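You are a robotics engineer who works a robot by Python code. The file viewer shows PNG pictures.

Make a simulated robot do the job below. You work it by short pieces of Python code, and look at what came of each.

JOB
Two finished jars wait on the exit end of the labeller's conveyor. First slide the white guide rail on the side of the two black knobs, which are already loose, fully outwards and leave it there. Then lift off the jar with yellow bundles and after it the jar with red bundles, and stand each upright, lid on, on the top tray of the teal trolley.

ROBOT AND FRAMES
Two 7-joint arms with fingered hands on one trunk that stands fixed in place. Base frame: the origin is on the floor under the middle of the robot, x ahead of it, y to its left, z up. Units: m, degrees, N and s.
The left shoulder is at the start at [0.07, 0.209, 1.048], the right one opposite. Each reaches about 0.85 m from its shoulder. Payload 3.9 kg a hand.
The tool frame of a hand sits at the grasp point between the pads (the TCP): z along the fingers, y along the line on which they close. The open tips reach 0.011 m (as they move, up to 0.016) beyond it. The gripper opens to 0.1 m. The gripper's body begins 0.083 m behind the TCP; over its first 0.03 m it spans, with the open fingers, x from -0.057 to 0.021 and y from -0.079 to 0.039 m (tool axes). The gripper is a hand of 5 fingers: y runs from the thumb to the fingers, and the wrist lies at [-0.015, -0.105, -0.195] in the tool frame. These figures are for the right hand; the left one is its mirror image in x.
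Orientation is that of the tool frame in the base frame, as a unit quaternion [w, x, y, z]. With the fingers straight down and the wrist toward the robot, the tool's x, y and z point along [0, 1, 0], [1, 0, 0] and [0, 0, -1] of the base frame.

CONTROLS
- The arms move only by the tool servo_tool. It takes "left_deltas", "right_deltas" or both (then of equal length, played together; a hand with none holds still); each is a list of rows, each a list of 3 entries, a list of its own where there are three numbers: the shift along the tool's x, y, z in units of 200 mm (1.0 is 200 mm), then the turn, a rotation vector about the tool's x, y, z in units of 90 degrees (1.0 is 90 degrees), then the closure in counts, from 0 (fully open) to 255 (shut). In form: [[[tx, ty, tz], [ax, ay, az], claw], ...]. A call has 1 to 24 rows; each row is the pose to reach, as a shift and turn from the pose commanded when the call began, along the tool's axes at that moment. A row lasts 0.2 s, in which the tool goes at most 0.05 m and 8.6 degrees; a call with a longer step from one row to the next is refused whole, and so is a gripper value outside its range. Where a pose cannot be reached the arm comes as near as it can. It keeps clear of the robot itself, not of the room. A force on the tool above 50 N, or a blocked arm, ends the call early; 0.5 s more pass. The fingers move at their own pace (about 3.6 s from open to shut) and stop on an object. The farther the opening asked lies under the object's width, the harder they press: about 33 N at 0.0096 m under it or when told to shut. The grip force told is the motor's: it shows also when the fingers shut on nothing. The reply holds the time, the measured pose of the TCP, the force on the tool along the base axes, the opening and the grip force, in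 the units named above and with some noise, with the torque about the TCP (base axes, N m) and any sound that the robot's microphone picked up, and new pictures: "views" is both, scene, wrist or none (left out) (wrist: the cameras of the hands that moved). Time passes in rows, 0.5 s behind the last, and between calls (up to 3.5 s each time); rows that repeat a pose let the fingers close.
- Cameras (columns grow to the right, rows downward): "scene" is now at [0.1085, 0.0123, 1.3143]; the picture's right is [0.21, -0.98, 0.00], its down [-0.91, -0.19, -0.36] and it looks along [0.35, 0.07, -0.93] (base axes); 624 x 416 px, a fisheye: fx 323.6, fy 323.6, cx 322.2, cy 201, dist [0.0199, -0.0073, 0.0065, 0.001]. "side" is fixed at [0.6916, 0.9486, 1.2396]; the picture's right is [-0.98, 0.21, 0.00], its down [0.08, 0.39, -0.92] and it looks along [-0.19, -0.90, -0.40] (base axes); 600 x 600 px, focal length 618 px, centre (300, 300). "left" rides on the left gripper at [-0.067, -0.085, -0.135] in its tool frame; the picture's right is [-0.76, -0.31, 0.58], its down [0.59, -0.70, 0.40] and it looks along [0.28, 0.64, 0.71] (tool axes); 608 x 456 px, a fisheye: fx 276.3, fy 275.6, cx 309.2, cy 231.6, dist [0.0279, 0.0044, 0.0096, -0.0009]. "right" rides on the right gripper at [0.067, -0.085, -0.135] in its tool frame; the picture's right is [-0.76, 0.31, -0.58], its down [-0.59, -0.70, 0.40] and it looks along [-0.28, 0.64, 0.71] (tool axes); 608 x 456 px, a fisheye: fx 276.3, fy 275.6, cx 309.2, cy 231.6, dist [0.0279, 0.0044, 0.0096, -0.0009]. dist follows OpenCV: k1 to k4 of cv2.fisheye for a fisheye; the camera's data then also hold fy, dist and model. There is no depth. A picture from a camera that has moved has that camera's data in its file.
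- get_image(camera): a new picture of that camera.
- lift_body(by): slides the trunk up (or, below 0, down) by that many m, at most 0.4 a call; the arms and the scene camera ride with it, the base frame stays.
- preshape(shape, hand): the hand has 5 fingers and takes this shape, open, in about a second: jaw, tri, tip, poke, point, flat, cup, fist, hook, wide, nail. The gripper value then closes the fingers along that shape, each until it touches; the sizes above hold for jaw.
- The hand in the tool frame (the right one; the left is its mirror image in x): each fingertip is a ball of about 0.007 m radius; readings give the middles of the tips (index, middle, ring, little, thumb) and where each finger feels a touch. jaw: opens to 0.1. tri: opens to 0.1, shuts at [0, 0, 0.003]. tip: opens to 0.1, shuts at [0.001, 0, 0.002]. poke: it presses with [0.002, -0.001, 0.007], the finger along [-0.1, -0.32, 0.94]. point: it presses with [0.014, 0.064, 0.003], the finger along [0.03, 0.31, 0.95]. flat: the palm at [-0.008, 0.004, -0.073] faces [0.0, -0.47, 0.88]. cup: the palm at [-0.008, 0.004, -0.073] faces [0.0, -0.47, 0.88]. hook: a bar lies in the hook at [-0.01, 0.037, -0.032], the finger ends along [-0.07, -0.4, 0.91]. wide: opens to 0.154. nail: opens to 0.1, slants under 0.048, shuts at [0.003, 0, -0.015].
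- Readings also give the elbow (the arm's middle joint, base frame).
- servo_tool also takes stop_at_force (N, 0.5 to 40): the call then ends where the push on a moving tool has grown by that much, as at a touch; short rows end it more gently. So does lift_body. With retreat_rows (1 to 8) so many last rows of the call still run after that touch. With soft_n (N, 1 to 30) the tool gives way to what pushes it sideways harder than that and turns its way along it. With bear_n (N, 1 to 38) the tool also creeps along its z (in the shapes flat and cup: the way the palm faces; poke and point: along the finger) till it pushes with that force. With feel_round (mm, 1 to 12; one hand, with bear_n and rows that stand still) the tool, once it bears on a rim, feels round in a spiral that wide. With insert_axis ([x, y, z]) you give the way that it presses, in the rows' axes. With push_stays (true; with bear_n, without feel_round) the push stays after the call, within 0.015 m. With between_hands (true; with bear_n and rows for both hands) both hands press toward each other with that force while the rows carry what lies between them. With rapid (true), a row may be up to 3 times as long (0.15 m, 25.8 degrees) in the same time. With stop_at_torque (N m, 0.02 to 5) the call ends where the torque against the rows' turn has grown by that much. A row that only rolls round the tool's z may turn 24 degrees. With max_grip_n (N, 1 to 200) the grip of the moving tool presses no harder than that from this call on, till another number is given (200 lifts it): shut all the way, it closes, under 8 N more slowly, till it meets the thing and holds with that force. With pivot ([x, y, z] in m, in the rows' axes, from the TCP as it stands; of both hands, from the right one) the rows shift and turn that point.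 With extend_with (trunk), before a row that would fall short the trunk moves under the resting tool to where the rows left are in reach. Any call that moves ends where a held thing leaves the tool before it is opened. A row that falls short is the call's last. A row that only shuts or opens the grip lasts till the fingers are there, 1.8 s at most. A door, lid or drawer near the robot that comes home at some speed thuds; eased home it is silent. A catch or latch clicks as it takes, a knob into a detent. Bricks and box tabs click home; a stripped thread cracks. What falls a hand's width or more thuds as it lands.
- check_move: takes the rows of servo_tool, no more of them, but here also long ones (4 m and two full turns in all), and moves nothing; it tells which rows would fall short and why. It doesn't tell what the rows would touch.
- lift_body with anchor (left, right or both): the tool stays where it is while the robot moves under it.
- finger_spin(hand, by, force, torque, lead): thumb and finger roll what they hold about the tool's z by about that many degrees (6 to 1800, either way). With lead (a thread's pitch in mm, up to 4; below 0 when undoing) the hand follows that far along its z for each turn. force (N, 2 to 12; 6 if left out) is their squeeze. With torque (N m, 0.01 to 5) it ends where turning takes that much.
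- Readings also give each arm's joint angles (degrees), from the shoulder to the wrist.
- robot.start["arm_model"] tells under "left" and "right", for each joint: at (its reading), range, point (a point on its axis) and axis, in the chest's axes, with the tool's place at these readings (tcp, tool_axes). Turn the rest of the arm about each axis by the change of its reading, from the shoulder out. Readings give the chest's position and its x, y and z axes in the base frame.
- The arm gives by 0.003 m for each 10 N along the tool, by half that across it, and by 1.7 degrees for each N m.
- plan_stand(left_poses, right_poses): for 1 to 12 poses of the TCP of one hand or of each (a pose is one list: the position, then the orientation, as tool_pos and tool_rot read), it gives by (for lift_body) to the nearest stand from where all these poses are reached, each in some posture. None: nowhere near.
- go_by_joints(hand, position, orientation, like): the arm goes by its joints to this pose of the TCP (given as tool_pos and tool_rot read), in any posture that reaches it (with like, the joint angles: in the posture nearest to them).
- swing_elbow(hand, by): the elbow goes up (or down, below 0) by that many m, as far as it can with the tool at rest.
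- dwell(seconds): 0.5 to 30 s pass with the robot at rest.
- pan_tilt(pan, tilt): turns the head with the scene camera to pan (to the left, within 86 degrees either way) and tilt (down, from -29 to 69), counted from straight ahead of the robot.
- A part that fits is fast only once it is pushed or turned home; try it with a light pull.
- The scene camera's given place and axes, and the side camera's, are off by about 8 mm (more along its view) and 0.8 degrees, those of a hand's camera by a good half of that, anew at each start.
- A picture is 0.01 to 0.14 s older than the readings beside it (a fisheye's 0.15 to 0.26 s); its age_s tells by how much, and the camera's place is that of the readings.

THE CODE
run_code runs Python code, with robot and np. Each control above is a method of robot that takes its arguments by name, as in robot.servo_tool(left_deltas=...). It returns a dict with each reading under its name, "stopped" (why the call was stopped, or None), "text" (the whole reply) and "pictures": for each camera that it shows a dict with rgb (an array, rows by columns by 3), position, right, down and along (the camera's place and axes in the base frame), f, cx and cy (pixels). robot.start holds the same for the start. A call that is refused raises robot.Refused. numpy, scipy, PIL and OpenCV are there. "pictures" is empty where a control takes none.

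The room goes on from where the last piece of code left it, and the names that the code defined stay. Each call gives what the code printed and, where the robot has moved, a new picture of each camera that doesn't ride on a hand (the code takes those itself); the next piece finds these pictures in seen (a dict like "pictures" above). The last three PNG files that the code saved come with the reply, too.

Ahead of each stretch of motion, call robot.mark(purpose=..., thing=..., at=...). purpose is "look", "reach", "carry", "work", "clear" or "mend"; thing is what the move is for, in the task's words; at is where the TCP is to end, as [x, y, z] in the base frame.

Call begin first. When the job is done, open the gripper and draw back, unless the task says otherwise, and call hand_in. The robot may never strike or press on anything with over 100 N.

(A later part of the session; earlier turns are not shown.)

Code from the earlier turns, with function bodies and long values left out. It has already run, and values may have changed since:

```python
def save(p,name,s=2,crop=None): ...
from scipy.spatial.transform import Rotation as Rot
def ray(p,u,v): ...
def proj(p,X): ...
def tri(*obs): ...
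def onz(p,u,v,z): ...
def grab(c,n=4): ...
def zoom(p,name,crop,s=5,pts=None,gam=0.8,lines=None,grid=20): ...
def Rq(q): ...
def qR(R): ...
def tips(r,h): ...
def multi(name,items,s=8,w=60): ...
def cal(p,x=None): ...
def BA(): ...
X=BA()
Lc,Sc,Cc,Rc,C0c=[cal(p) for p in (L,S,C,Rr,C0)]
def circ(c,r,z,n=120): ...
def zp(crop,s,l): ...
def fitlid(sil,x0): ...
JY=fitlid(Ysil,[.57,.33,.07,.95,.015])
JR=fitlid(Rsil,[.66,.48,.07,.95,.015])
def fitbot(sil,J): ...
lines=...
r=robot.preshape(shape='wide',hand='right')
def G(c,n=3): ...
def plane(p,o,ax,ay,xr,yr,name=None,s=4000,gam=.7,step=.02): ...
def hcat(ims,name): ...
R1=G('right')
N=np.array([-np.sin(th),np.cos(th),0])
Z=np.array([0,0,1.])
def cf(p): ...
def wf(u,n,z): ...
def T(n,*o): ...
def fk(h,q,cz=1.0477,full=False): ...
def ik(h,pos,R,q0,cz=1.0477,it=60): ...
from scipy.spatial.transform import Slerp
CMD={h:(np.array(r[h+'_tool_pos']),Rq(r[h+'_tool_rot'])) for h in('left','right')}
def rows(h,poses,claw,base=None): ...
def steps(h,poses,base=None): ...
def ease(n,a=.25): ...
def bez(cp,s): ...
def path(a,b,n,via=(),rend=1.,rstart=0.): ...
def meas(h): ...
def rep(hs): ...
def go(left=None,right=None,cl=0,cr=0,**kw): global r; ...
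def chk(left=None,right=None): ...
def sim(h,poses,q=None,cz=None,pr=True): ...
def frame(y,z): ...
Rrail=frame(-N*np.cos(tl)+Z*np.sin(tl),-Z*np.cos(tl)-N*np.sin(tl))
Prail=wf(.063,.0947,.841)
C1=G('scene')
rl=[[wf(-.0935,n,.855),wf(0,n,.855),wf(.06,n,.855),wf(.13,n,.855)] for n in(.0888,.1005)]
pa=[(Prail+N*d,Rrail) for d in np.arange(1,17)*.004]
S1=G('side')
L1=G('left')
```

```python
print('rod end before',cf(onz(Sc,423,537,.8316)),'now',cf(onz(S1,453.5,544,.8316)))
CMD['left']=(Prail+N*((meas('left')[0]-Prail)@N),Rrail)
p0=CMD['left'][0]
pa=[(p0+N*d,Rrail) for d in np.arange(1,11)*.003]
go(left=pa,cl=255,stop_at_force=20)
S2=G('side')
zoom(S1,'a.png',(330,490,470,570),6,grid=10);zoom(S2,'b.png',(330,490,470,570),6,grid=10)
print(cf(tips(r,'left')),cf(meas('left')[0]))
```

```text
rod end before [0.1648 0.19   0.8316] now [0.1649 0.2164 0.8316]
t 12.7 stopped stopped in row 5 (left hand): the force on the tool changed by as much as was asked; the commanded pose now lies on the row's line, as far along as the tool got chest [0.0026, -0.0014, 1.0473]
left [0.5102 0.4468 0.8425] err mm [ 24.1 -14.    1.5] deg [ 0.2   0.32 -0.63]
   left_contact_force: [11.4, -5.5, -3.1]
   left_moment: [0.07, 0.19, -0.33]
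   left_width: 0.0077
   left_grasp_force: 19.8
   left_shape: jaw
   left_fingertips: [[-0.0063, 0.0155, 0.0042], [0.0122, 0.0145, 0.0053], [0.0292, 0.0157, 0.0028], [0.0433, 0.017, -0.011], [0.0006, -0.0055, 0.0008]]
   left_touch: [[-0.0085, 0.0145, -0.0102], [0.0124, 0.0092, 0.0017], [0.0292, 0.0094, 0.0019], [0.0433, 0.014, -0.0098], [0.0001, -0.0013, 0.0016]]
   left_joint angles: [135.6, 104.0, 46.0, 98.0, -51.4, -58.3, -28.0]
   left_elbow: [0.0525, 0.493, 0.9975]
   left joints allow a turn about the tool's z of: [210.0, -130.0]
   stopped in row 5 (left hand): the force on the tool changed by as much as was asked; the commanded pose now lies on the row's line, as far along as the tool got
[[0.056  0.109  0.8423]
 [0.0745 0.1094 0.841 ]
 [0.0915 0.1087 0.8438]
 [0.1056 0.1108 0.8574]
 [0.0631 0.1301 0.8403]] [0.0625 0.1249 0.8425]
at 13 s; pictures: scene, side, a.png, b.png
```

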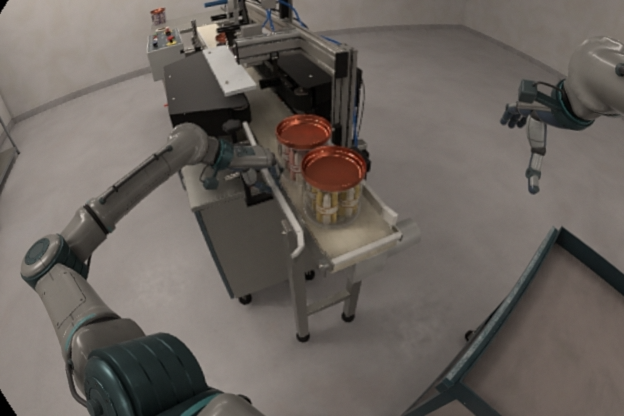

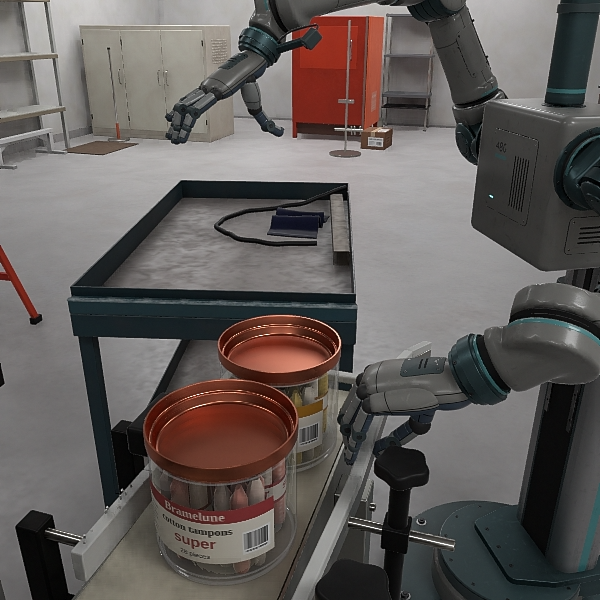

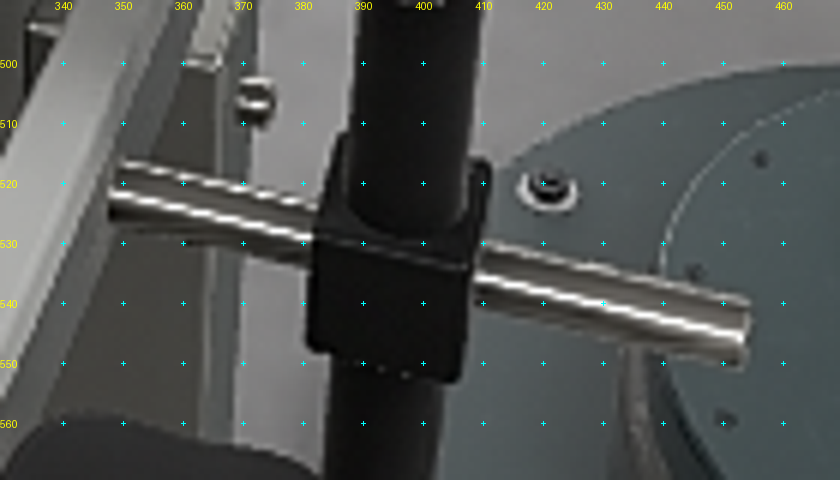

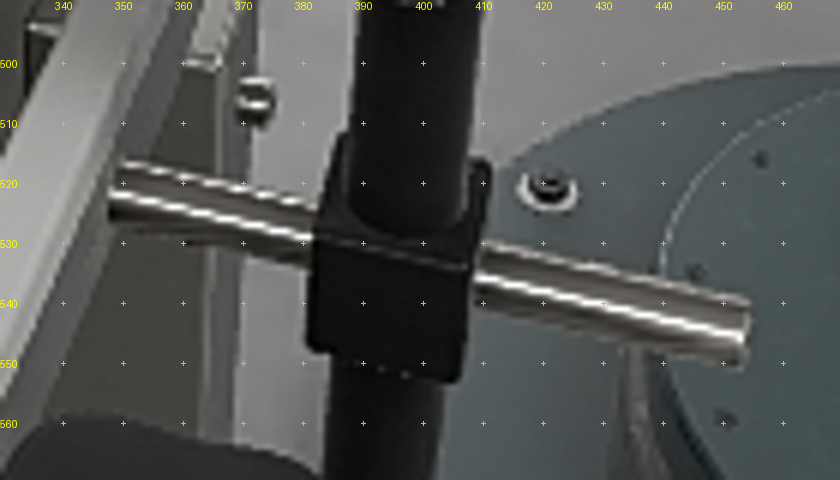

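```python
CMD['left']=(Prail+N*((meas('left')[0]-Prail)@N),Rrail)
robot.mark(purpose='reach',thing='jar with yellow bundles',at=[0.57,0.25,0.93])
r=robot.preshape(shape='flat',hand='right');rep(['right'])
FT=np.array(r['right_fingertips'])
```

```text
t 13.6 stopped None chest [0.0023, -0.0012, 1.0472]
right [ 6.0080e-01 -3.0000e-04  1.0773e+00] err mm [ 1.7 -0.6 -1.7] deg [ 0.06  0.1  -0.16]
   right_contact_force: [0.4, -0.7, 0.3]
   right_moment: [0.01, 0.0, -0.03]
   right_width: 0.0
   right_grasp_force: 0.0
   right_shape: flat
   right_fingertips: [[0.0122, 0.0916, -0.0257], [-0.0101, 0.0991, -0.021], [-0.0317, 0.0909, -0.0248], [-0.0543, 0.0725, -0.0385], [0.0559, 0.0481, -0.0434]]
   right_joint angles: [157.5, 1.0, 26.8, 80.4, -0.9, -50.2, 18.4]
   right_elbow: [0.2052, -0.1995, 1.3012]
at 14 s; pictures: scene, side
```

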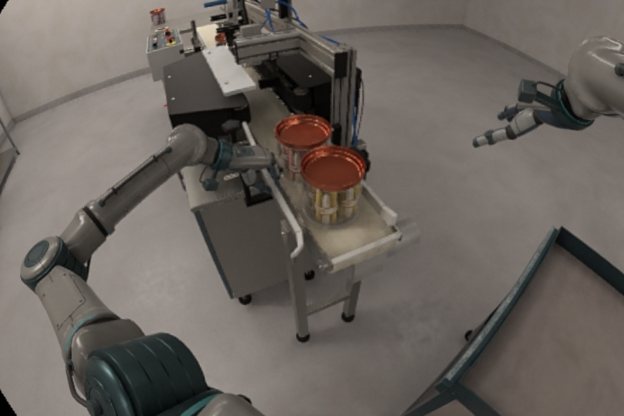

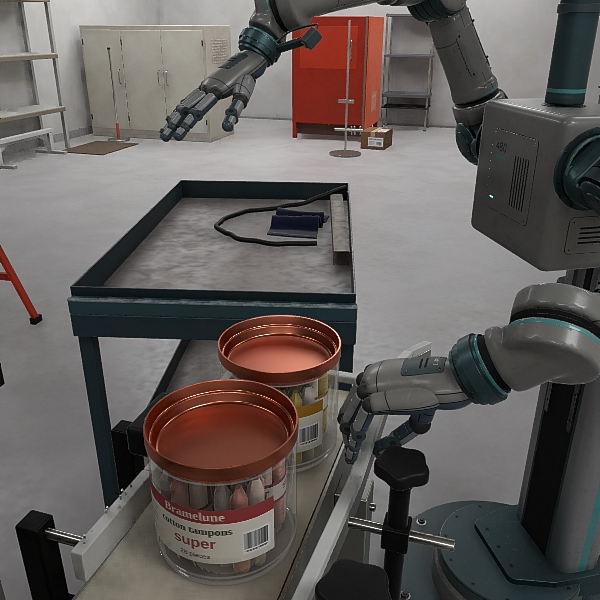

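```python
ALONG=np.array([0,.882,.471]);NRM=np.array([0,-.471,.882]);ALONG/=np.linalg.norm(ALONG);NRM/=np.linalg.norm(NRM)
def mir(h,v): return np.array(v,float)*([-1,1,1] if h=='left' else [1,1,1])
def gpose(h,c,phi,z=.865,rad=.076,t=22,p=58,fw=.005):
    ph,t,p=np.radians([phi,t,p]);e=np.array([np.cos(ph),np.sin(ph),0]);hh=np.array([np.sin(ph),-np.cos(ph),0])
    i=-e if h=='left' else e
    g=np.cos(p)*hh-np.sin(p)*Z;f=np.cos(t)*g+np.sin(t)*i;m=np.cos(t)*i-np.sin(t)*g
    R=frame(f,m)@frame(ALONG,NRM).T
    tip=np.array([c[0],c[1],z])-i*rad+hh*fw
    return tip-R@mir(h,FT[1]),R
MCP=np.array([[.009,.022,-.078],[-.011,.024,-.079],[-.029,.021,-.079],[-.047,.014,-.080]])
def hand(h,tp,bulge=.0):
    o=[]
    for m,t_ in zip(MCP,tp[:4]):
        d=t_-m;nb=np.array([0,d[2],-d[1]]);nb/=np.linalg.norm(nb)
        for s in np.linspace(0,1,12):o.append([*(m+d*s+nb*bulge*(1-abs(2*s-1))),.011-.0035*s])
    b=np.array([.0,-.035,-.09])
    for s in np.linspace(0,1,10):o.append([*(b+(tp[4]-b)*s),.02-.012*s])
    for x in np.linspace(-.044,.01,5):
        for s in np.linspace(0,1,6):o.append([x,.02-.07*s,-.081-.037*s,.015])
    for s in np.linspace(0,.13,6):o.append([-.013,-.052-.602*s,-.135-.8*s,.045 if s<.04 else .06])
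    o.append([.072,-.092,-.143,.025])
    o=np.array(o);o[:,:3]=mir(h,o[:,:3]);return o
JAW=np.array([[.006,.024,.004],[-.011,.024,.004],[-.0273,.025,.001],[-.0425,.027,-.011],[0,-.024,.003]])
def dcyl(P_,c,rad,z0,z1):
    a=np.hypot(P_[:,0]-c[0],P_[:,1]-c[1])-rad;b=np.maximum(z0-P_[:,2],P_[:,2]-z1)
    return np.hypot(np.maximum(a,0),np.maximum(b,0))+np.minimum(np.maximum(a,b),0)
def dbox(Q,lo,hi):
    d=np.maximum(np.array(lo)-Q,Q-np.array(hi));return np.linalg.norm(np.maximum(d,0),axis=1)+np.minimum(d.max(1),0)
TA=np.array([.9645,-.264,0]);TB=np.array([-.264,-.9645,0]);TO=np.array([.3632,-.09,0])
JARS={'Y':(JY[:2],.782),'R':(JR[:2],.782)}
def clear(h,poses,model,skip=()):
    best={}
    for k,(p,R) in enumerate(poses):
        W=p+model[:,:3]@R.T;Q=cf(W);Tq=np.stack([(W-TO)@TA,(W-TO)@TB,W[:,2]],1)
        D={'knob':dcyl(W,X['knob'],.027,.8,.909),'knob2':dcyl(W,wf(.298,.152,0),.027,.8,.909),'rail':dbox(Q,[-.1,.113,.815],[.36,.128,.856]),'railtip':dbox(Q,[-.15,.12,.82],[-.1,.165,.866]),
        'far':dbox(Q,[-.1,-.086,.8],[.29,-.073,.844]),'fartip':dbox(Q,[-.152,-.083,.8],[-.11,-.065,.864]),'sensor':dbox(Q,[.04,-.15,.75],[.12,-.09,.85]),'frame':dbox(Q,[.24,-.22,.6],[.8,-.125,1.07]),
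        'belt':dbox(Q,[-.16,-.095,.7],[.8,.085,.782]),'wallL':dbox(Tq,[0,-.02,.7],[.56,.004,.777]),'wallN':dbox(Tq,[-.004,0,.7],[.004,.9,.777])}
        for j,(c,zb) in JARS.items():
            D['jar'+j]=dcyl(W,c,.0685,zb,zb+.118);D['lid'+j]=dcyl(W,c,.0703,zb+.117,zb+.133)
        for n,d in D.items():
            v=(d-model[:,3]).min()
            if n not in skip and (n not in best or v<best[n][0]):best[n]=(round(float(v),4),k)
    print(h,{n:v for n,v in best.items() if v[0]<.03})
PHI=110
PRE={h:gpose(h,JY,PHI,z=.935,rad=.092) for h in('left','right')}
GR={h:gpose(h,JY,PHI) for h in('left','right')}
PY=TO+TA*.335+TB*.125;PR=TO+TA*.15+TB*.125;print(PY,PR)
n=15
pl=path(CMD['left'],PRE['left'],n,via=[CMD['left'][0]+Z*.12-N*.01],rstart=.15)
pr=path(CMD['right'],PRE['right'],n+1,via=[PRE['right'][0]+np.array([.0,-.08,.06])],rend=.95)
print(steps('left',pl),steps('right',pr))
clear('left',pl,hand('left',JAW,.008));clear('right',pr,hand('right',FT))
for h,pp in(('left',pl),('right',pr)):
    clear(h,path(PRE[h],GR[h],8),hand(h,FT))
    q=sim(h,pp);q=sim(h,[GR[h]],q);q=sim(h,[gpose(h,JY,PHI,z=.965)],q)
    q1=sim(h,[gpose(h,JY[:2]+(PY[:2]-JY[:2])*s,PHI+(85-PHI)*s,z=.965) for s in np.linspace(0,1,12)],q);sim(h,[gpose(h,PY,85,z=.8)],q1)
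    q1=sim(h,[gpose(h,JY[:2]+(PR[:2]-JY[:2])*s,PHI+(80-PHI)*s,z=.965) for s in np.linspace(0,1,12)],q);sim(h,[gpose(h,PR,80,z=.8)],q1)
f=lambda h,pp:pp[3::4]+[PRE[h],GR[h],gpose(h,JY,PHI,z=.965)]+[gpose(h,JY[:2]+(PY[:2]-JY[:2])*s,PHI+(85-PHI)*s,z=.965) for s in np.linspace(.2,1,5)]+[gpose(h,PY,85,z=.8)]
chk(left=f('left',[CMD['left']]+pl),right=f('right',pr))
```

```text
[ 0.6533075 -0.2990025  0.       ] [ 0.474875  -0.2501625  0.       ]
(np.float64(0.0173), np.float64(13.27)) (np.float64(0.0221), np.float64(8.72))
left {'knob': (0.0241, 0), 'rail': (0.004, 0)}
right {'lidY': (0.0221, 15)}
left {'rail': (0.009, 7), 'jarY': (0.0002, 7), 'lidY': (0.0063, 3), 'jarR': (0.0287, 5), 'lidR': (0.0261, 3)}
left q [132.  98.  63.  98. -34. -77. 116.] maxerr 0.0002 elbow [0.071 0.498 1.03 ] wrist [0.396 0.52  1.12 ]
left q [128.  99.  56. 101. -38. -65. 106.] maxerr 0.0001 elbow [0.065 0.497 1.021] wrist [0.402 0.505 1.051]
left q [133.  95.  66.  98. -34. -78. 120.] maxerr 0.0 elbow [0.082 0.498 1.041] wrist [0.402 0.505 1.15 ]
left q [111.   4.  76.  62. -37. -43. 129.] maxerr 0.0002 elbow [0.344 0.2   1.142] wrist [ 0.557 -0.062  1.15 ]
left q [ 96.   4.  70.  65. -47. -26. 119.] maxerr 0.0001 elbow [0.36  0.2   1.065] wrist [ 0.557 -0.062  0.985]
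left q [127.  26.  71. 111. -57. -28. 152.] maxerr 0.0001 elbow [0.293 0.311 1.202] wrist [ 0.399 -0.006  1.15 ]
left q [136.  -0.  37. 113. -71.  21. 151.] maxerr 0.0 elbow [0.288 0.189 1.238] wrist [ 0.399 -0.006  0.985]
right {'far': (0.0168, 7), 'fartip': (0.0213, 7), 'jarY': (0.0002, 7), 'lidY': (0.0063, 3)}
right q [128.  -9.  39.  62.  43. -48.  75.] maxerr 0.0002 elbow [ 0.307 -0.143  1.201] wrist [0.563 0.063 1.12 ]
right q [121. -11.  39.  63.  43. -40.  66.] maxerr 0.0001 elbow [ 0.323 -0.135  1.17 ] wrist [0.557 0.078 1.05 ]
right q [130. -12.  39.  59.  44. -51.  80.] maxerr 0.0 elbow [ 0.298 -0.131  1.209] wrist [0.557 0.078 1.15 ]
right q [149.  47.   4.  68.  37. -81.  72.] maxerr 0.0002 elbow [ 0.198 -0.417  1.203] wrist [ 0.517 -0.515  1.15 ]
right q [130.  52.   9.  71.  37. -68.  51.] maxerr 0.0002 elbow [ 0.228 -0.434  1.14 ] wrist [ 0.517 -0.515  0.985]
right q [ 170.  119.   47.  120.  -35. -106.  143.] maxerr 0.0002 elbow [ 0.07  -0.471  0.924] wrist [ 0.321 -0.454  1.15 ]
right q [ 166.  147.   39.  122.  -54. -111.  127.] maxerr 0.0 elbow [ 0.036 -0.381  0.817] wrist [ 0.321 -0.454  0.985]
every row is in reach
left fingertips at the last pose, as now bent (base frame): [[0.63, -0.252, 0.877], [0.614, -0.252, 0.868], [0.601, -0.248, 0.859], [0.589, -0.233, 0.85], [0.613, -0.25, 0.892]]
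right fingertips at the last pose, as now bent (base frame): [[0.665, -0.379, 0.818], [0.652, -0.375, 0.799], [0.628, -0.376, 0.795], [0.598, -0.384, 0.801], [0.677, -0.395, 0.878]]
at 14 s; pictures: scene, side
```

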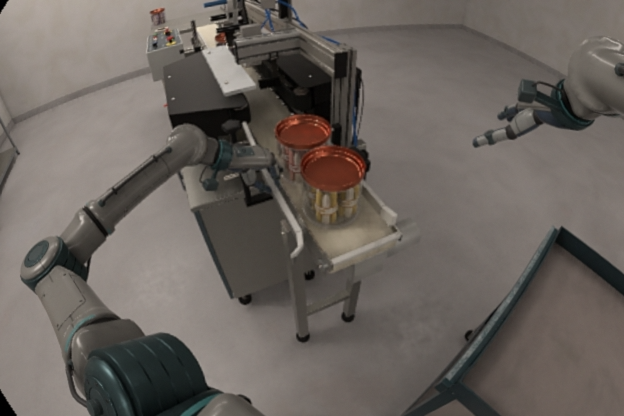

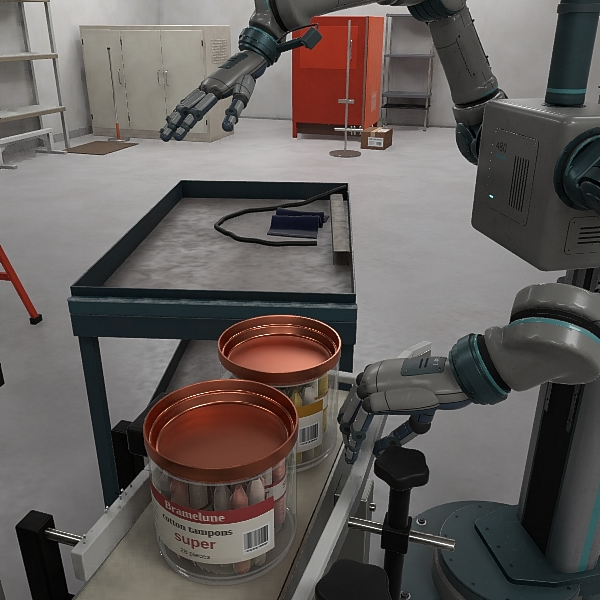

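```python
n=22
pl=path(CMD['left'],PRE['left'],n,via=[CMD['left'][0]+Z*.12-N*.01])
sl=Slerp([0,1],Rot.from_matrix([CMD['left'][1],PRE['left'][1]]))
sr=np.r_[np.zeros(3),ease(n-3,.15)]
sp=1-(1-np.arange(1,n+1)/n)**1.6
pl=[(p,sl(min(x,1)).as_matrix()) for p,x in zip(bez([CMD['left'][0],CMD['left'][0]+Z*.12-N*.01,PRE['left'][0]],sp),sr)]
pr=path(CMD['right'],PRE['right'],n,via=[PRE['right'][0]+np.array([.0,-.08,.06])])
print(steps('left',pl),steps('right',pr));clear('left',pl,hand('left',JAW,.008));clear('right',pr,hand('right',FT))
robot.mark(purpose='clear',thing='white guide rail',at=CMD['left'][0].round(4).tolist())
go(left=[CMD['left']],cl=170)
robot.mark(purpose='reach',thing='jar with yellow bundles',at=GR['left'][0].round(4).tolist())
go(left=pl,right=pr,cl=170,cr=0)
r=robot.preshape(shape='flat',hand='left');rep(['left','right'])
def jl(c,zb): return [circ(c,.0702,zb+.1325),circ(c,.0702,zb+.118),circ(c,.0687,zb)]
def look(lines_=None):
    global S1,L1,R1,C1
    S1=G('side');L1=G('left');R1=G('right');C1=G('scene')
    tp=np.r_[tips(r,'left'),tips(r,'right')]
    zoom(S1,'a.png',(0,0,600,600),2,pts=tp,lines=lines_,grid=0)
    zoom(L1,'b.png',(0,0,608,456),2,pts=tp,lines=lines_,grid=0)
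    zoom(R1,'c.png',(0,0,608,456),2,pts=tp,lines=lines_,grid=0)
look(jl(JY,.782))
```

```text
(np.float64(0.0144), np.float64(7.98)) (np.float64(0.016), np.float64(6.02))
left {'rail': (0.0062, 0), 'lidY': (0.0267, 5)}
right {'lidY': (0.0221, 21)}
t 16.8 stopped None chest [-0.0001, -0.0004, 1.0476]
left [0.5125 0.4449 0.8442] err mm [ 2.  -2.4  3.2] deg [ 0.01 -0.11 -0.05]
   left_contact_force: [0.8, 0.2, -0.6]
   left_mean force: [0.85, -0.12, -0.14]
   left_moment: [-0.01, -0.02, 0.01]
   left_width: 0.0332
   left_grasp_force: 0.0
   left_shape: jaw
   left_fingertips: [[-0.0046, 0.024, 0.004], [0.0109, 0.0244, 0.0028], [0.0278, 0.0245, -0.0002], [0.043, 0.0261, -0.0112], [0.0006, -0.0245, 0.0034]]
   left_joint angles: [135.4, 103.9, 46.0, 98.4, -52.3, -57.1, -27.4]
   left_elbow: [0.0501, 0.4939, 1.0008]
   left joints allow a turn about the tool's z of: [210.0, -130.0]
t 21.7 stopped None chest [-0.0001, -0.0005, 1.0476]
left [0.5295 0.3777 1.0235] err mm [-3.6  2.1  1.5] deg [-0.15  0.03 -0.04]
right [0.5751 0.2608 1.0219] err mm [ 0.6 -0.9 -0.1] deg [ 0.07 -0.06 -0.01]
   left_contact_force: [0.0, -0.4, 0.0]
   left_moment: [0.0, 0.04, 0.01]
   left_width: 0.0332
   left_grasp_force: 0.1
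   left_shape: jaw
   left_fingertips: [[-0.0064, 0.0239, 0.0042], [0.0109, 0.0244, 0.0028], [0.0278, 0.0245, -0.0002], [0.043, 0.0261, -0.0112], [0.0006, -0.0245, 0.0034]]
   left_joint angles: [132.3, 98.0, 63.5, 98.0, -33.8, -77.6, 115.6]
   left_elbow: [0.0709, 0.4975, 1.027]
   right_contact_force: [-0.3, 0.1, 0.3]
   right_moment: [-0.02, -0.01, -0.01]
   right_width: 0.0
   right_grasp_force: 0.1
   right_shape: flat
   right_fingertips: [[0.0121, 0.0917, -0.0269], [-0.0101, 0.102, -0.0221], [-0.032, 0.0935, -0.0265], [-0.0543, 0.0725, -0.0385], [0.0413, 0.0559, -0.0448]]
   right_joint angles: [127.4, -9.3, 39.3, 61.8, 42.4, -47.7, 75.2]
   right_elbow: [0.3065, -0.1441, 1.1975]
   left joints allow a turn about the tool's z of: [110.0, -60.0]
   right joints allow a turn about the tool's z of: [30.0, -130.0]
t 22.6 stopped None chest [0.0, -0.0004, 1.0476]
left [0.5296 0.3779 1.0233] err mm [-3.5  2.3  1.3] deg [-0.08  0.06 -0.04]
right [0.5752 0.2608 1.0218] err mm [ 0.7 -0.9 -0.2] deg [-0.05 -0.1   0.13]
   left_contact_force: [-0.4, 0.4, -0.1]
   left_moment: [-0.02, 0.0, -0.01]
   left_width: 0.0935
   left_grasp_force: 0.1
   left_shape: flat
   left_fingertips: [[-0.0124, 0.0893, -0.0238], [0.0105, 0.0967, -0.0163], [0.0331, 0.0867, -0.0194], [0.0533, 0.0674, -0.033], [-0.0461, 0.0525, -0.0435]]
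   left_joint angles: [132.3, 98.0, 63.5, 97.9, -33.8, -77.6, 115.5]
   left_elbow: [0.0709, 0.4975, 1.027]
   right_contact_force: [-0.1, 0.7, -0.1]
   right_moment: [-0.02, 0.01, 0.02]
   right_width: 0.0
   right_grasp_force: 0.1
   right_shape: flat
   right_fingertips: [[0.0121, 0.0917, -0.0269], [-0.0101, 0.102, -0.0221], [-0.032, 0.0935, -0.0265], [-0.0543, 0.0725, -0.0385], [0.0413, 0.0559, -0.0448]]
   right_joint angles: [127.4, -9.3, 39.3, 61.7, 42.4, -47.7, 75.3]
   right_elbow: [0.3065, -0.1445, 1.2016]
at 23 s; pictures: scene, side, a.png, b.png, c.png
```

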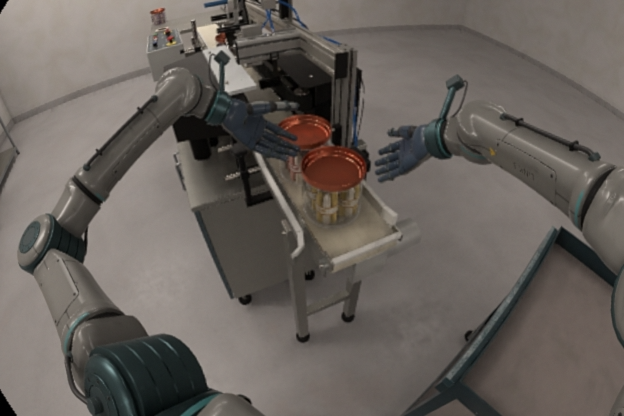

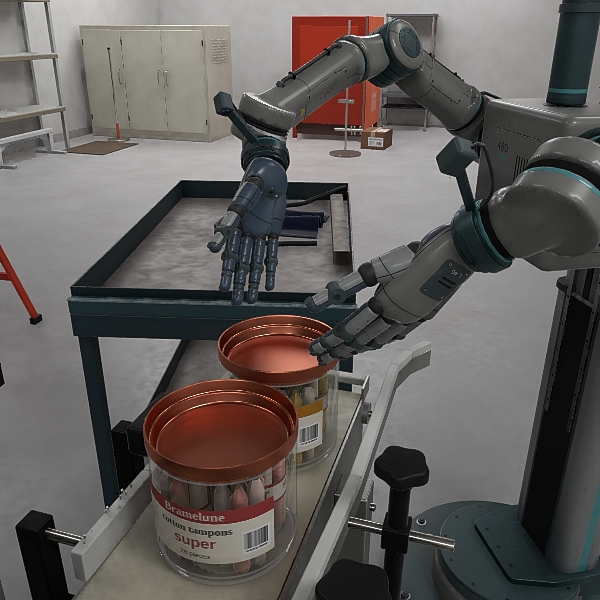

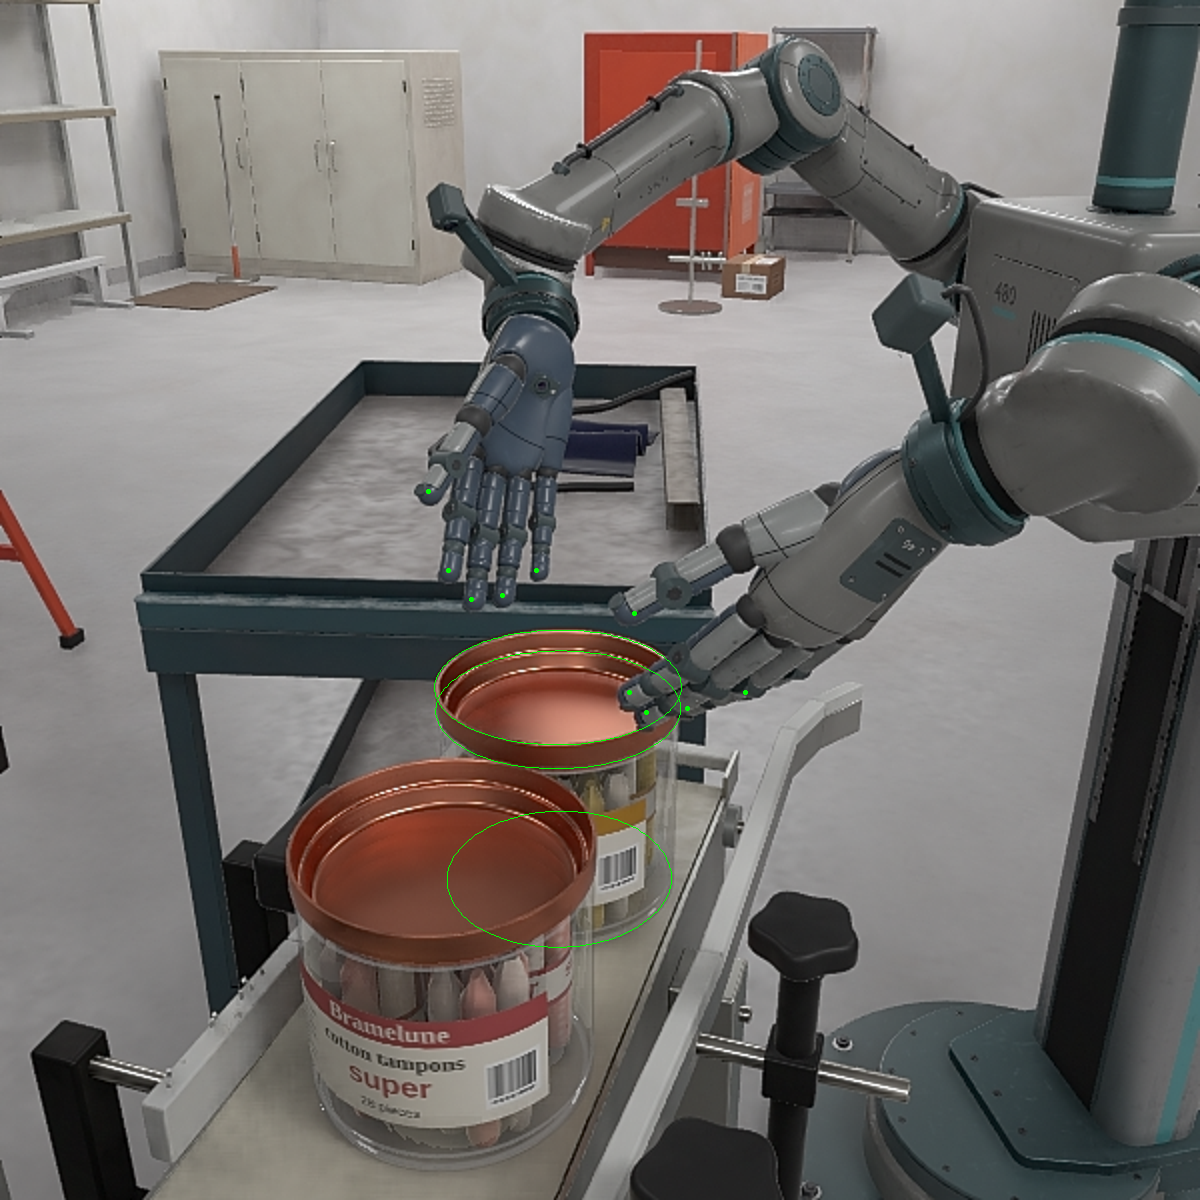

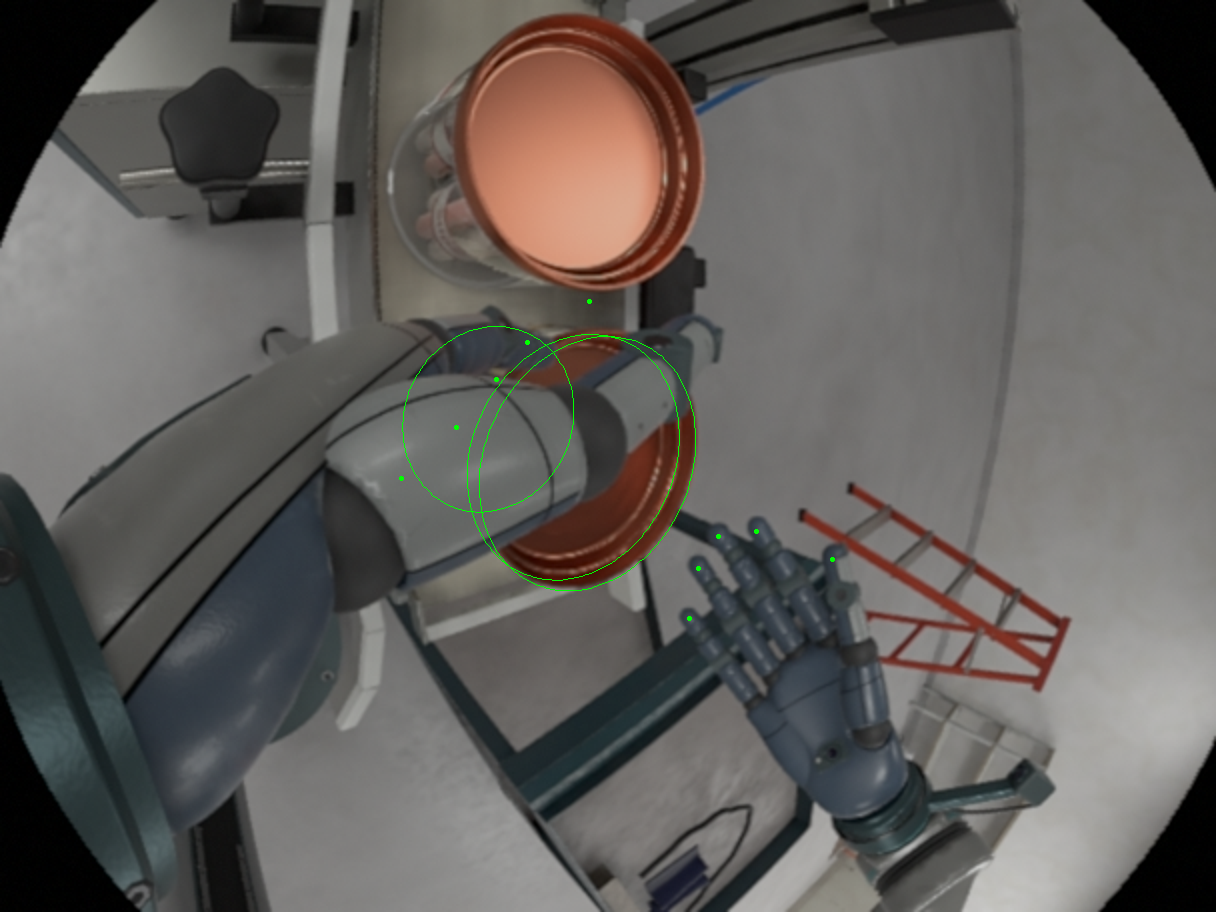

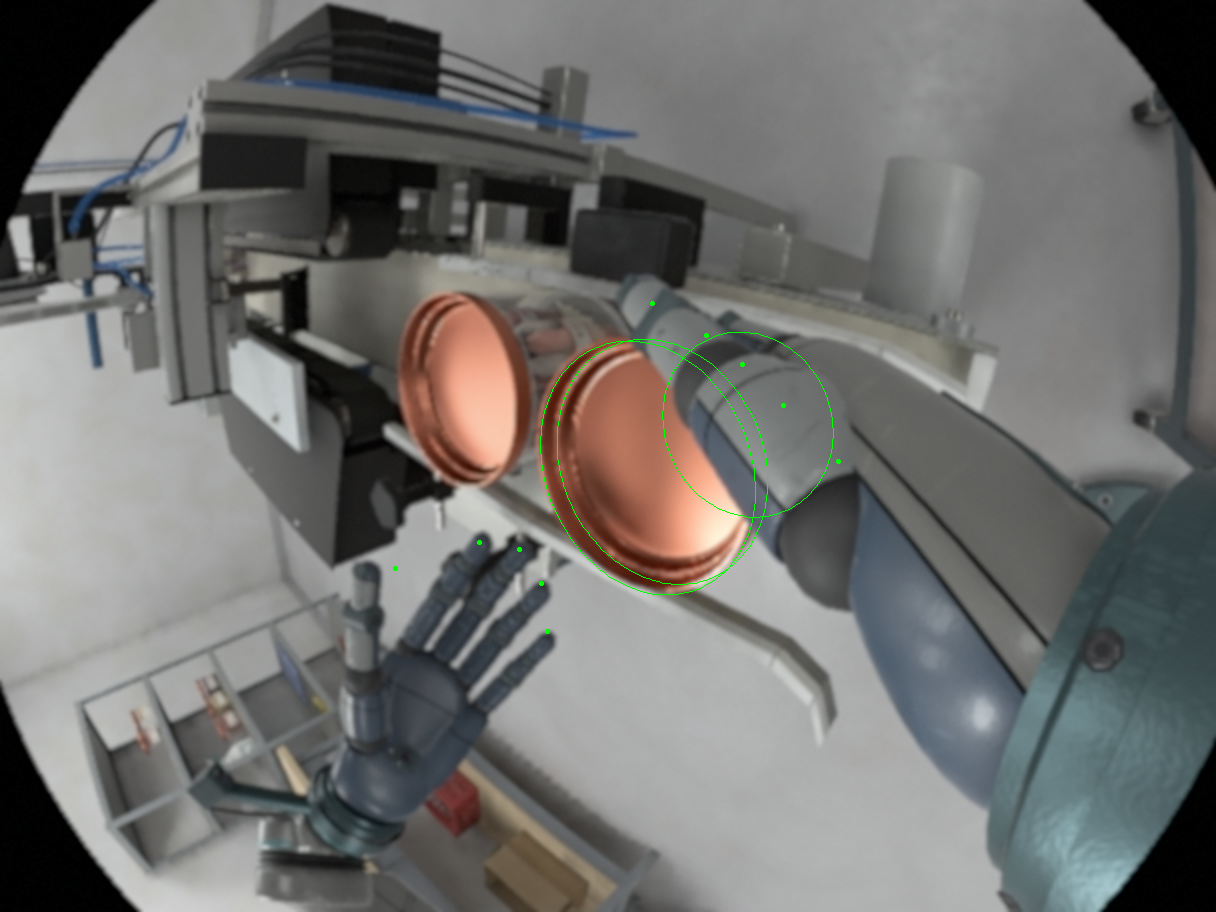

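```python
print('rod end',cf(onz(S1,453.5,544,.8316)))
FT=np.array(r['right_fingertips'])
def sync(*hs):
    for h in hs: CMD[h]=(meas(h)[0],CMD[h][1])
sync('left','right')
NEAR={h:gpose(h,JY,PHI,z=.863,rad=.079) for h in('left','right')}
pp={h:path(CMD[h],NEAR[h],7,via=[gpose(h,JY,PHI,z=.875,rad=.088)[0]]) for h in NEAR}
for h in pp:clear(h,pp[h],hand(h,FT))
go(left=pp['left'],right=pp['right'])
def rel(c):
    for h in('left','right'):
        t_=tips(r,h);d=t_[:,:2]-np.array(c[:2]);print(h,'rad',np.hypot(*d.T).round(4),'ang',np.degrees(np.arctan2(d[:,1],d[:,0])).round(0),'z',t_[:,2].round(4))
rel(JY);look(jl(JY,.782))
```

```text
rod end [0.1649 0.2164 0.8316]
left {'rail': (0.0075, 6), 'jarY': (0.0032, 6), 'lidY': (0.0121, 6), 'jarR': (0.0292, 4), 'lidR': (0.0252, 6)}
right {'far': (0.014, 6), 'fartip': (0.0203, 5), 'jarY': (0.0032, 6), 'lidY': (0.0121, 6)}
t 24.5 stopped None chest [0.0, -0.0004, 1.0476]
left [0.5372 0.3617 0.951 ] err mm [ 0.6  0.2 -1.4] deg [-0.23  0.12 -0.15]
right [0.5693 0.2754 0.9518] err mm [ 1.1  0.7 -0.6] deg [ 0.08  0.01 -0.09]
   left_contact_force: [-0.3, -0.3, 0.0]
   left_moment: [-0.04, 0.01, -0.02]
   left_width: 0.0001
   left_grasp_force: 0.0
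   left_shape: flat
   left_fingertips: [[-0.0122, 0.0924, -0.0264], [0.0116, 0.1038, -0.0233], [0.0319, 0.0936, -0.0259], [0.0552, 0.0718, -0.0385], [-0.0414, 0.0558, -0.045]]
   left_joint angles: [128.4, 98.9, 56.1, 100.7, -36.9, -65.2, 105.6]
   left_elbow: [0.0658, 0.5005, 1.019]
   right_contact_force: [0.0, -0.4, 0.1]
   right_moment: [0.02, 0.01, 0.01]
   right_width: 0.0
   right_grasp_force: 0.1
   right_shape: flat
   right_fingertips: [[0.0121, 0.0917, -0.0269], [-0.0101, 0.102, -0.0221], [-0.032, 0.0935, -0.0265], [-0.0543, 0.0725, -0.0385], [0.0413, 0.0559, -0.0448]]
   right_joint angles: [120.4, -10.6, 39.8, 63.2, 41.5, -40.0, 66.6]
   right_elbow: [0.3243, -0.1386, 1.1681]
   left joints allow a turn about the tool's z of: [100.0, -80.0]
   right joints allow a turn about the tool's z of: [30.0, -120.0]
left rad [0.0841 0.0801 0.0834 0.1044 0.0995] ang [ 97. 106. 122. 138.  96.] z [0.8816 0.8592 0.8573 0.8646 0.9296]
right rad [0.0847 0.0789 0.0839 0.1034 0.0995] ang [-57. -65. -82. -97. -56.] z [0.8833 0.8624 0.8583 0.8653 0.9305]
at 24 s; pictures: scene, side, a.png, b.png, c.png
```

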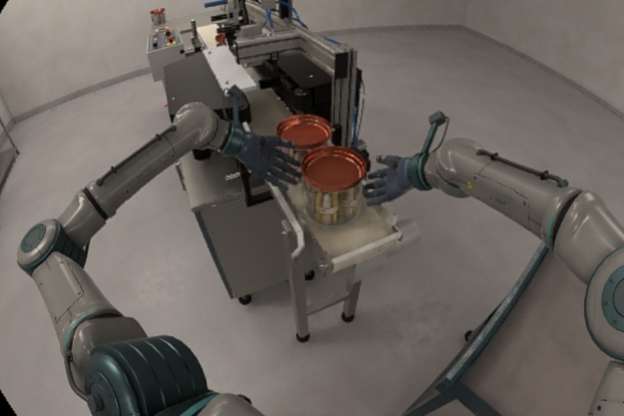

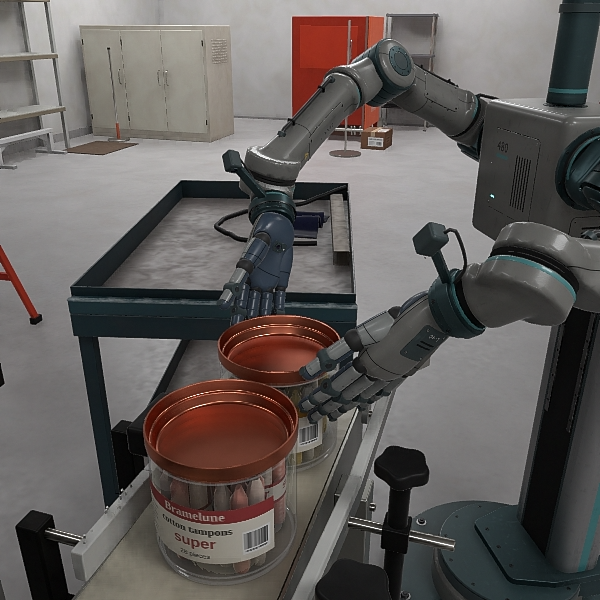

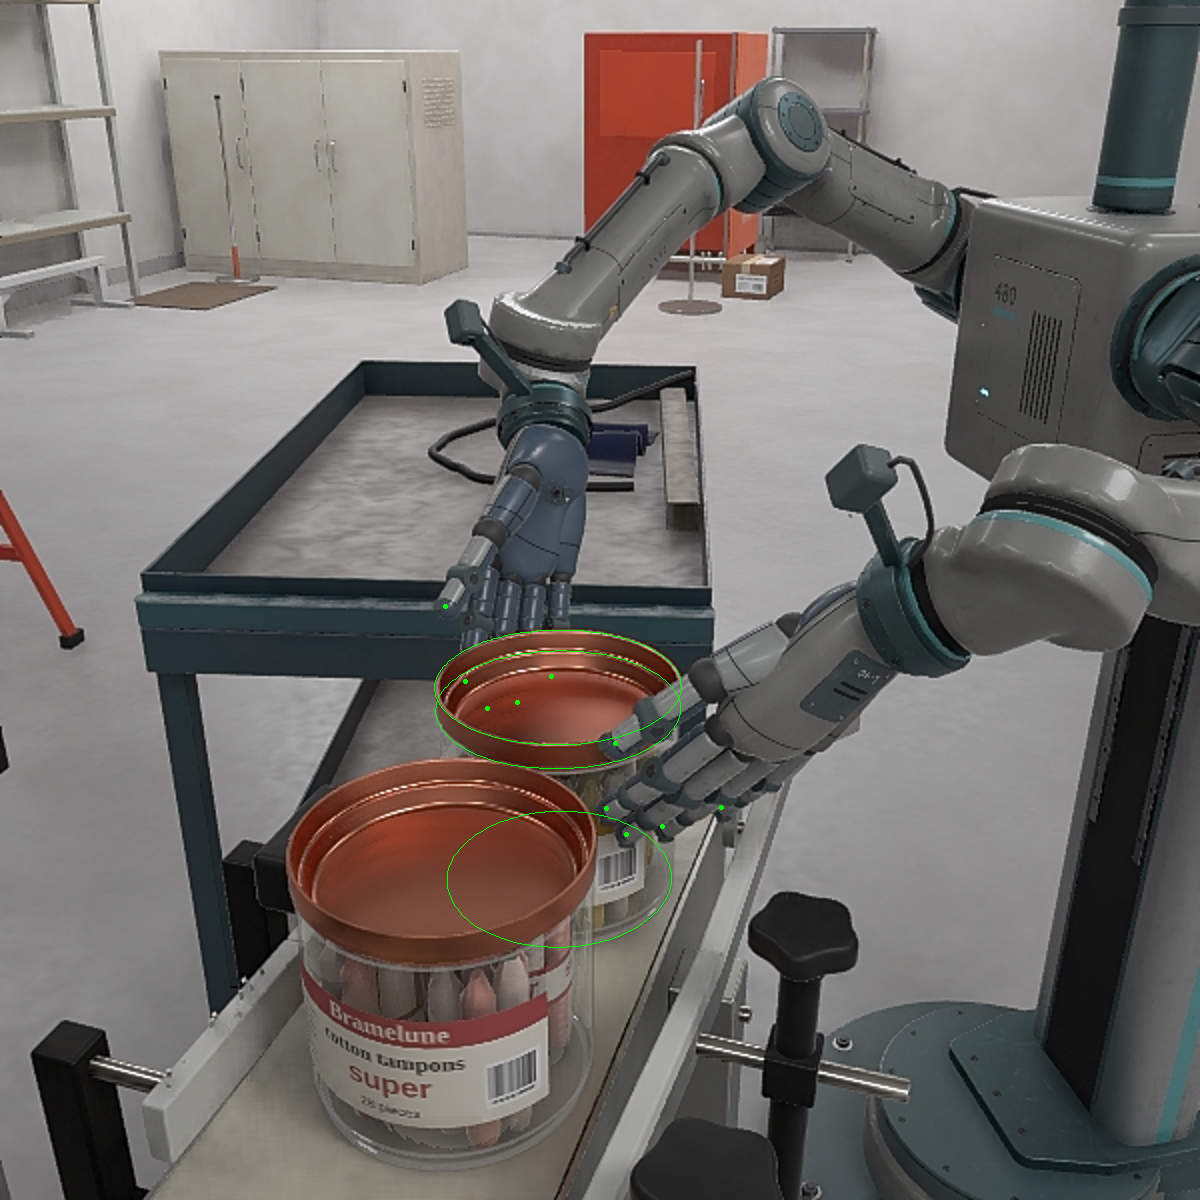

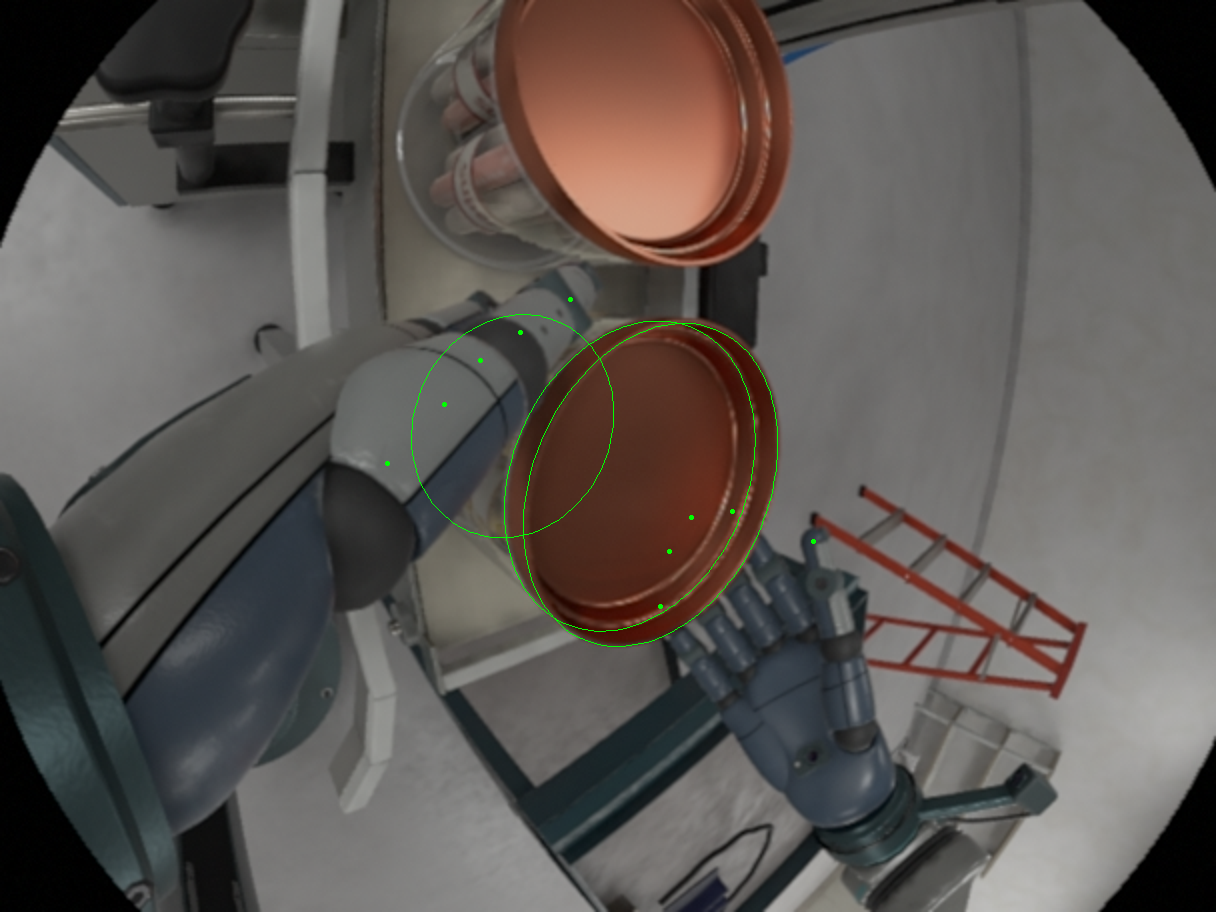

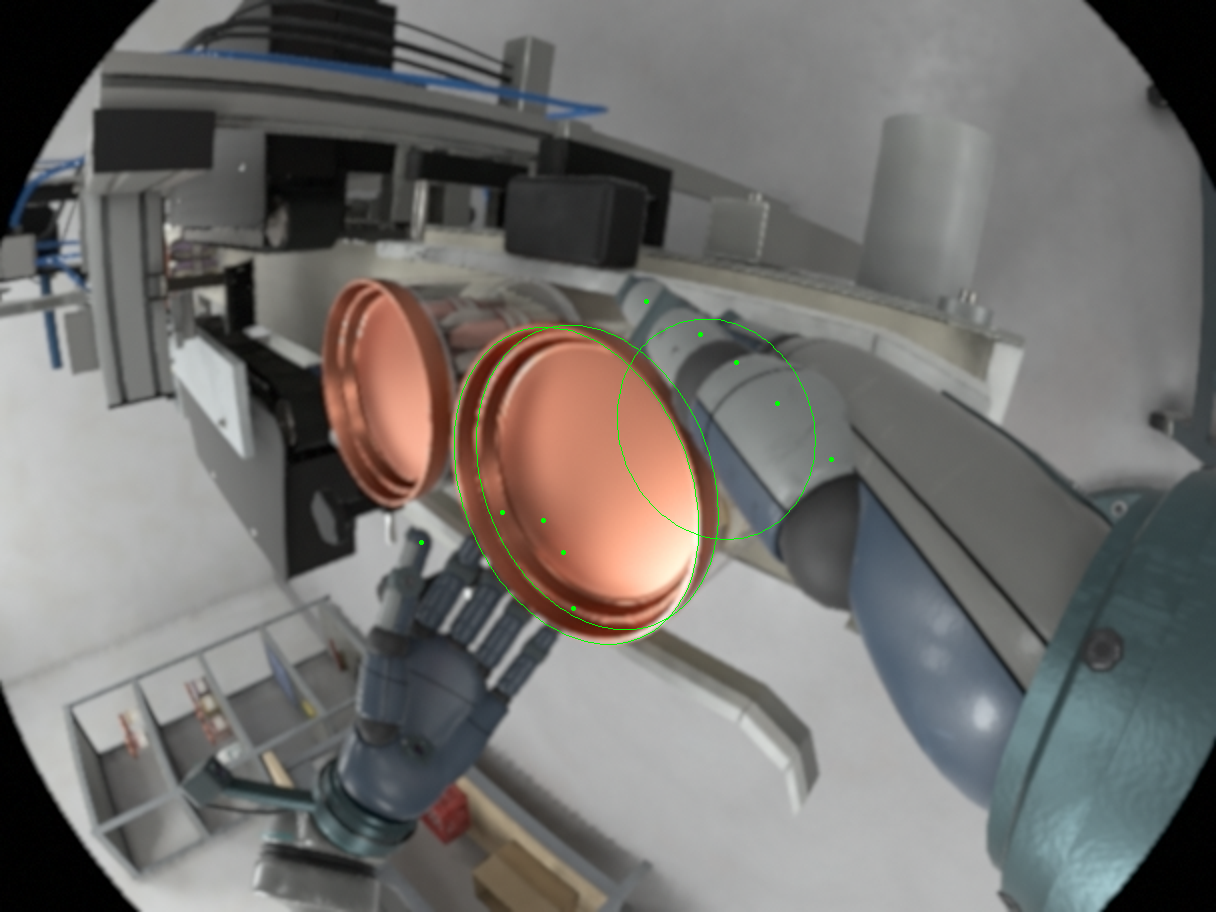

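```python
def gp2(c,phi,z,rad): return {h:gpose(h,c,phi,z=z+(.002 if h=='left' else 0),rad=rad) for h in('left','right')}
SQ=gp2(JY,PHI,.863,.066)
pp={h:path(CMD[h],SQ[h],5) for h in SQ}
go(left=pp['left'],right=pp['right'])
def touch(c):
    for h in('left','right'):
        if h+'_touch' in r:
            p,R=meas(h)
            for i,t_ in enumerate(r[h+'_touch']):
                if t_ is not None and len(t_):
                    w=p+R@np.array(t_);d=w[:2]-np.array(c[:2]);print(h,i,'rad',np.hypot(*d).round(4),'ang',np.degrees(np.arctan2(d[1],d[0])).round(0),'z',w[2].round(4))
rel(JY);touch(JY)
```

```text
t 25.9 stopped None chest [-0.0004, -0.0007, 1.0477]
left [0.5418 0.3521 0.953 ] err mm [ 0.8  2.8 -1.4] deg [0.43 0.3  0.14]
right [0.5655 0.2858 0.9525] err mm [ 1.8 -1.1  0.1] deg [-0.63 -0.53 -0.56]
   left_contact_force: [-2.4, 3.8, 0.6]
   left_moment: [0.31, 0.08, 0.18]
   left_width: 0.0001
   left_grasp_force: 0.1
   left_shape: flat
   left_fingertips: [[-0.0114, 0.0929, -0.0284], [0.0109, 0.105, -0.026], [0.0317, 0.0937, -0.0272], [0.0552, 0.0718, -0.0385], [-0.0414, 0.0558, -0.045]]
   left_touch: [-, [0.0122, 0.1045, -0.0213], -, -, -]
   left_joint angles: [128.2, 97.9, 56.2, 101.9, -38.8, -63.7, 107.5]
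   left_elbow: [0.0636, 0.4993, 1.0219]
   right_contact_force: [0.6, -4.6, 1.0]
   right_moment: [-0.4, -0.16, -0.17]
   right_width: 0.0
   right_grasp_force: 0.1
   right_shape: flat
   right_fingertips: [[0.0121, 0.0917, -0.0269], [-0.0102, 0.1044, -0.0249], [-0.032, 0.0935, -0.0265], [-0.0543, 0.0725, -0.0385], [0.0413, 0.0559, -0.0448]]
   right_touch: [-, [-0.0105, 0.1037, -0.0197], -, -, -]
   right_joint angles: [121.0, -12.4, 39.4, 62.6, 41.4, -39.0, 67.9]
   right_elbow: [0.3193, -0.1272, 1.1704]
   left joints allow a turn about the tool's z of: [100.0, -80.0]
   right joints allow a turn about the tool's z of: [30.0, -120.0]
left rad [0.0769 0.0738 0.0753 0.0956 0.09  ] ang [ 95. 105. 123. 141.  94.] z [0.8835 0.8613 0.8599 0.8671 0.9323]
right rad [0.0754 0.0728 0.0746 0.0948 0.0895] ang [ -55.  -64.  -83. -100.  -55.] z [0.8848 0.862  0.8597 0.8666 0.9323]
left 1 rad 0.069 ang 105.0 z 0.8605
right 1 rad 0.0675 ang -64.0 z 0.8619
at 26 s; pictures: scene, side
```

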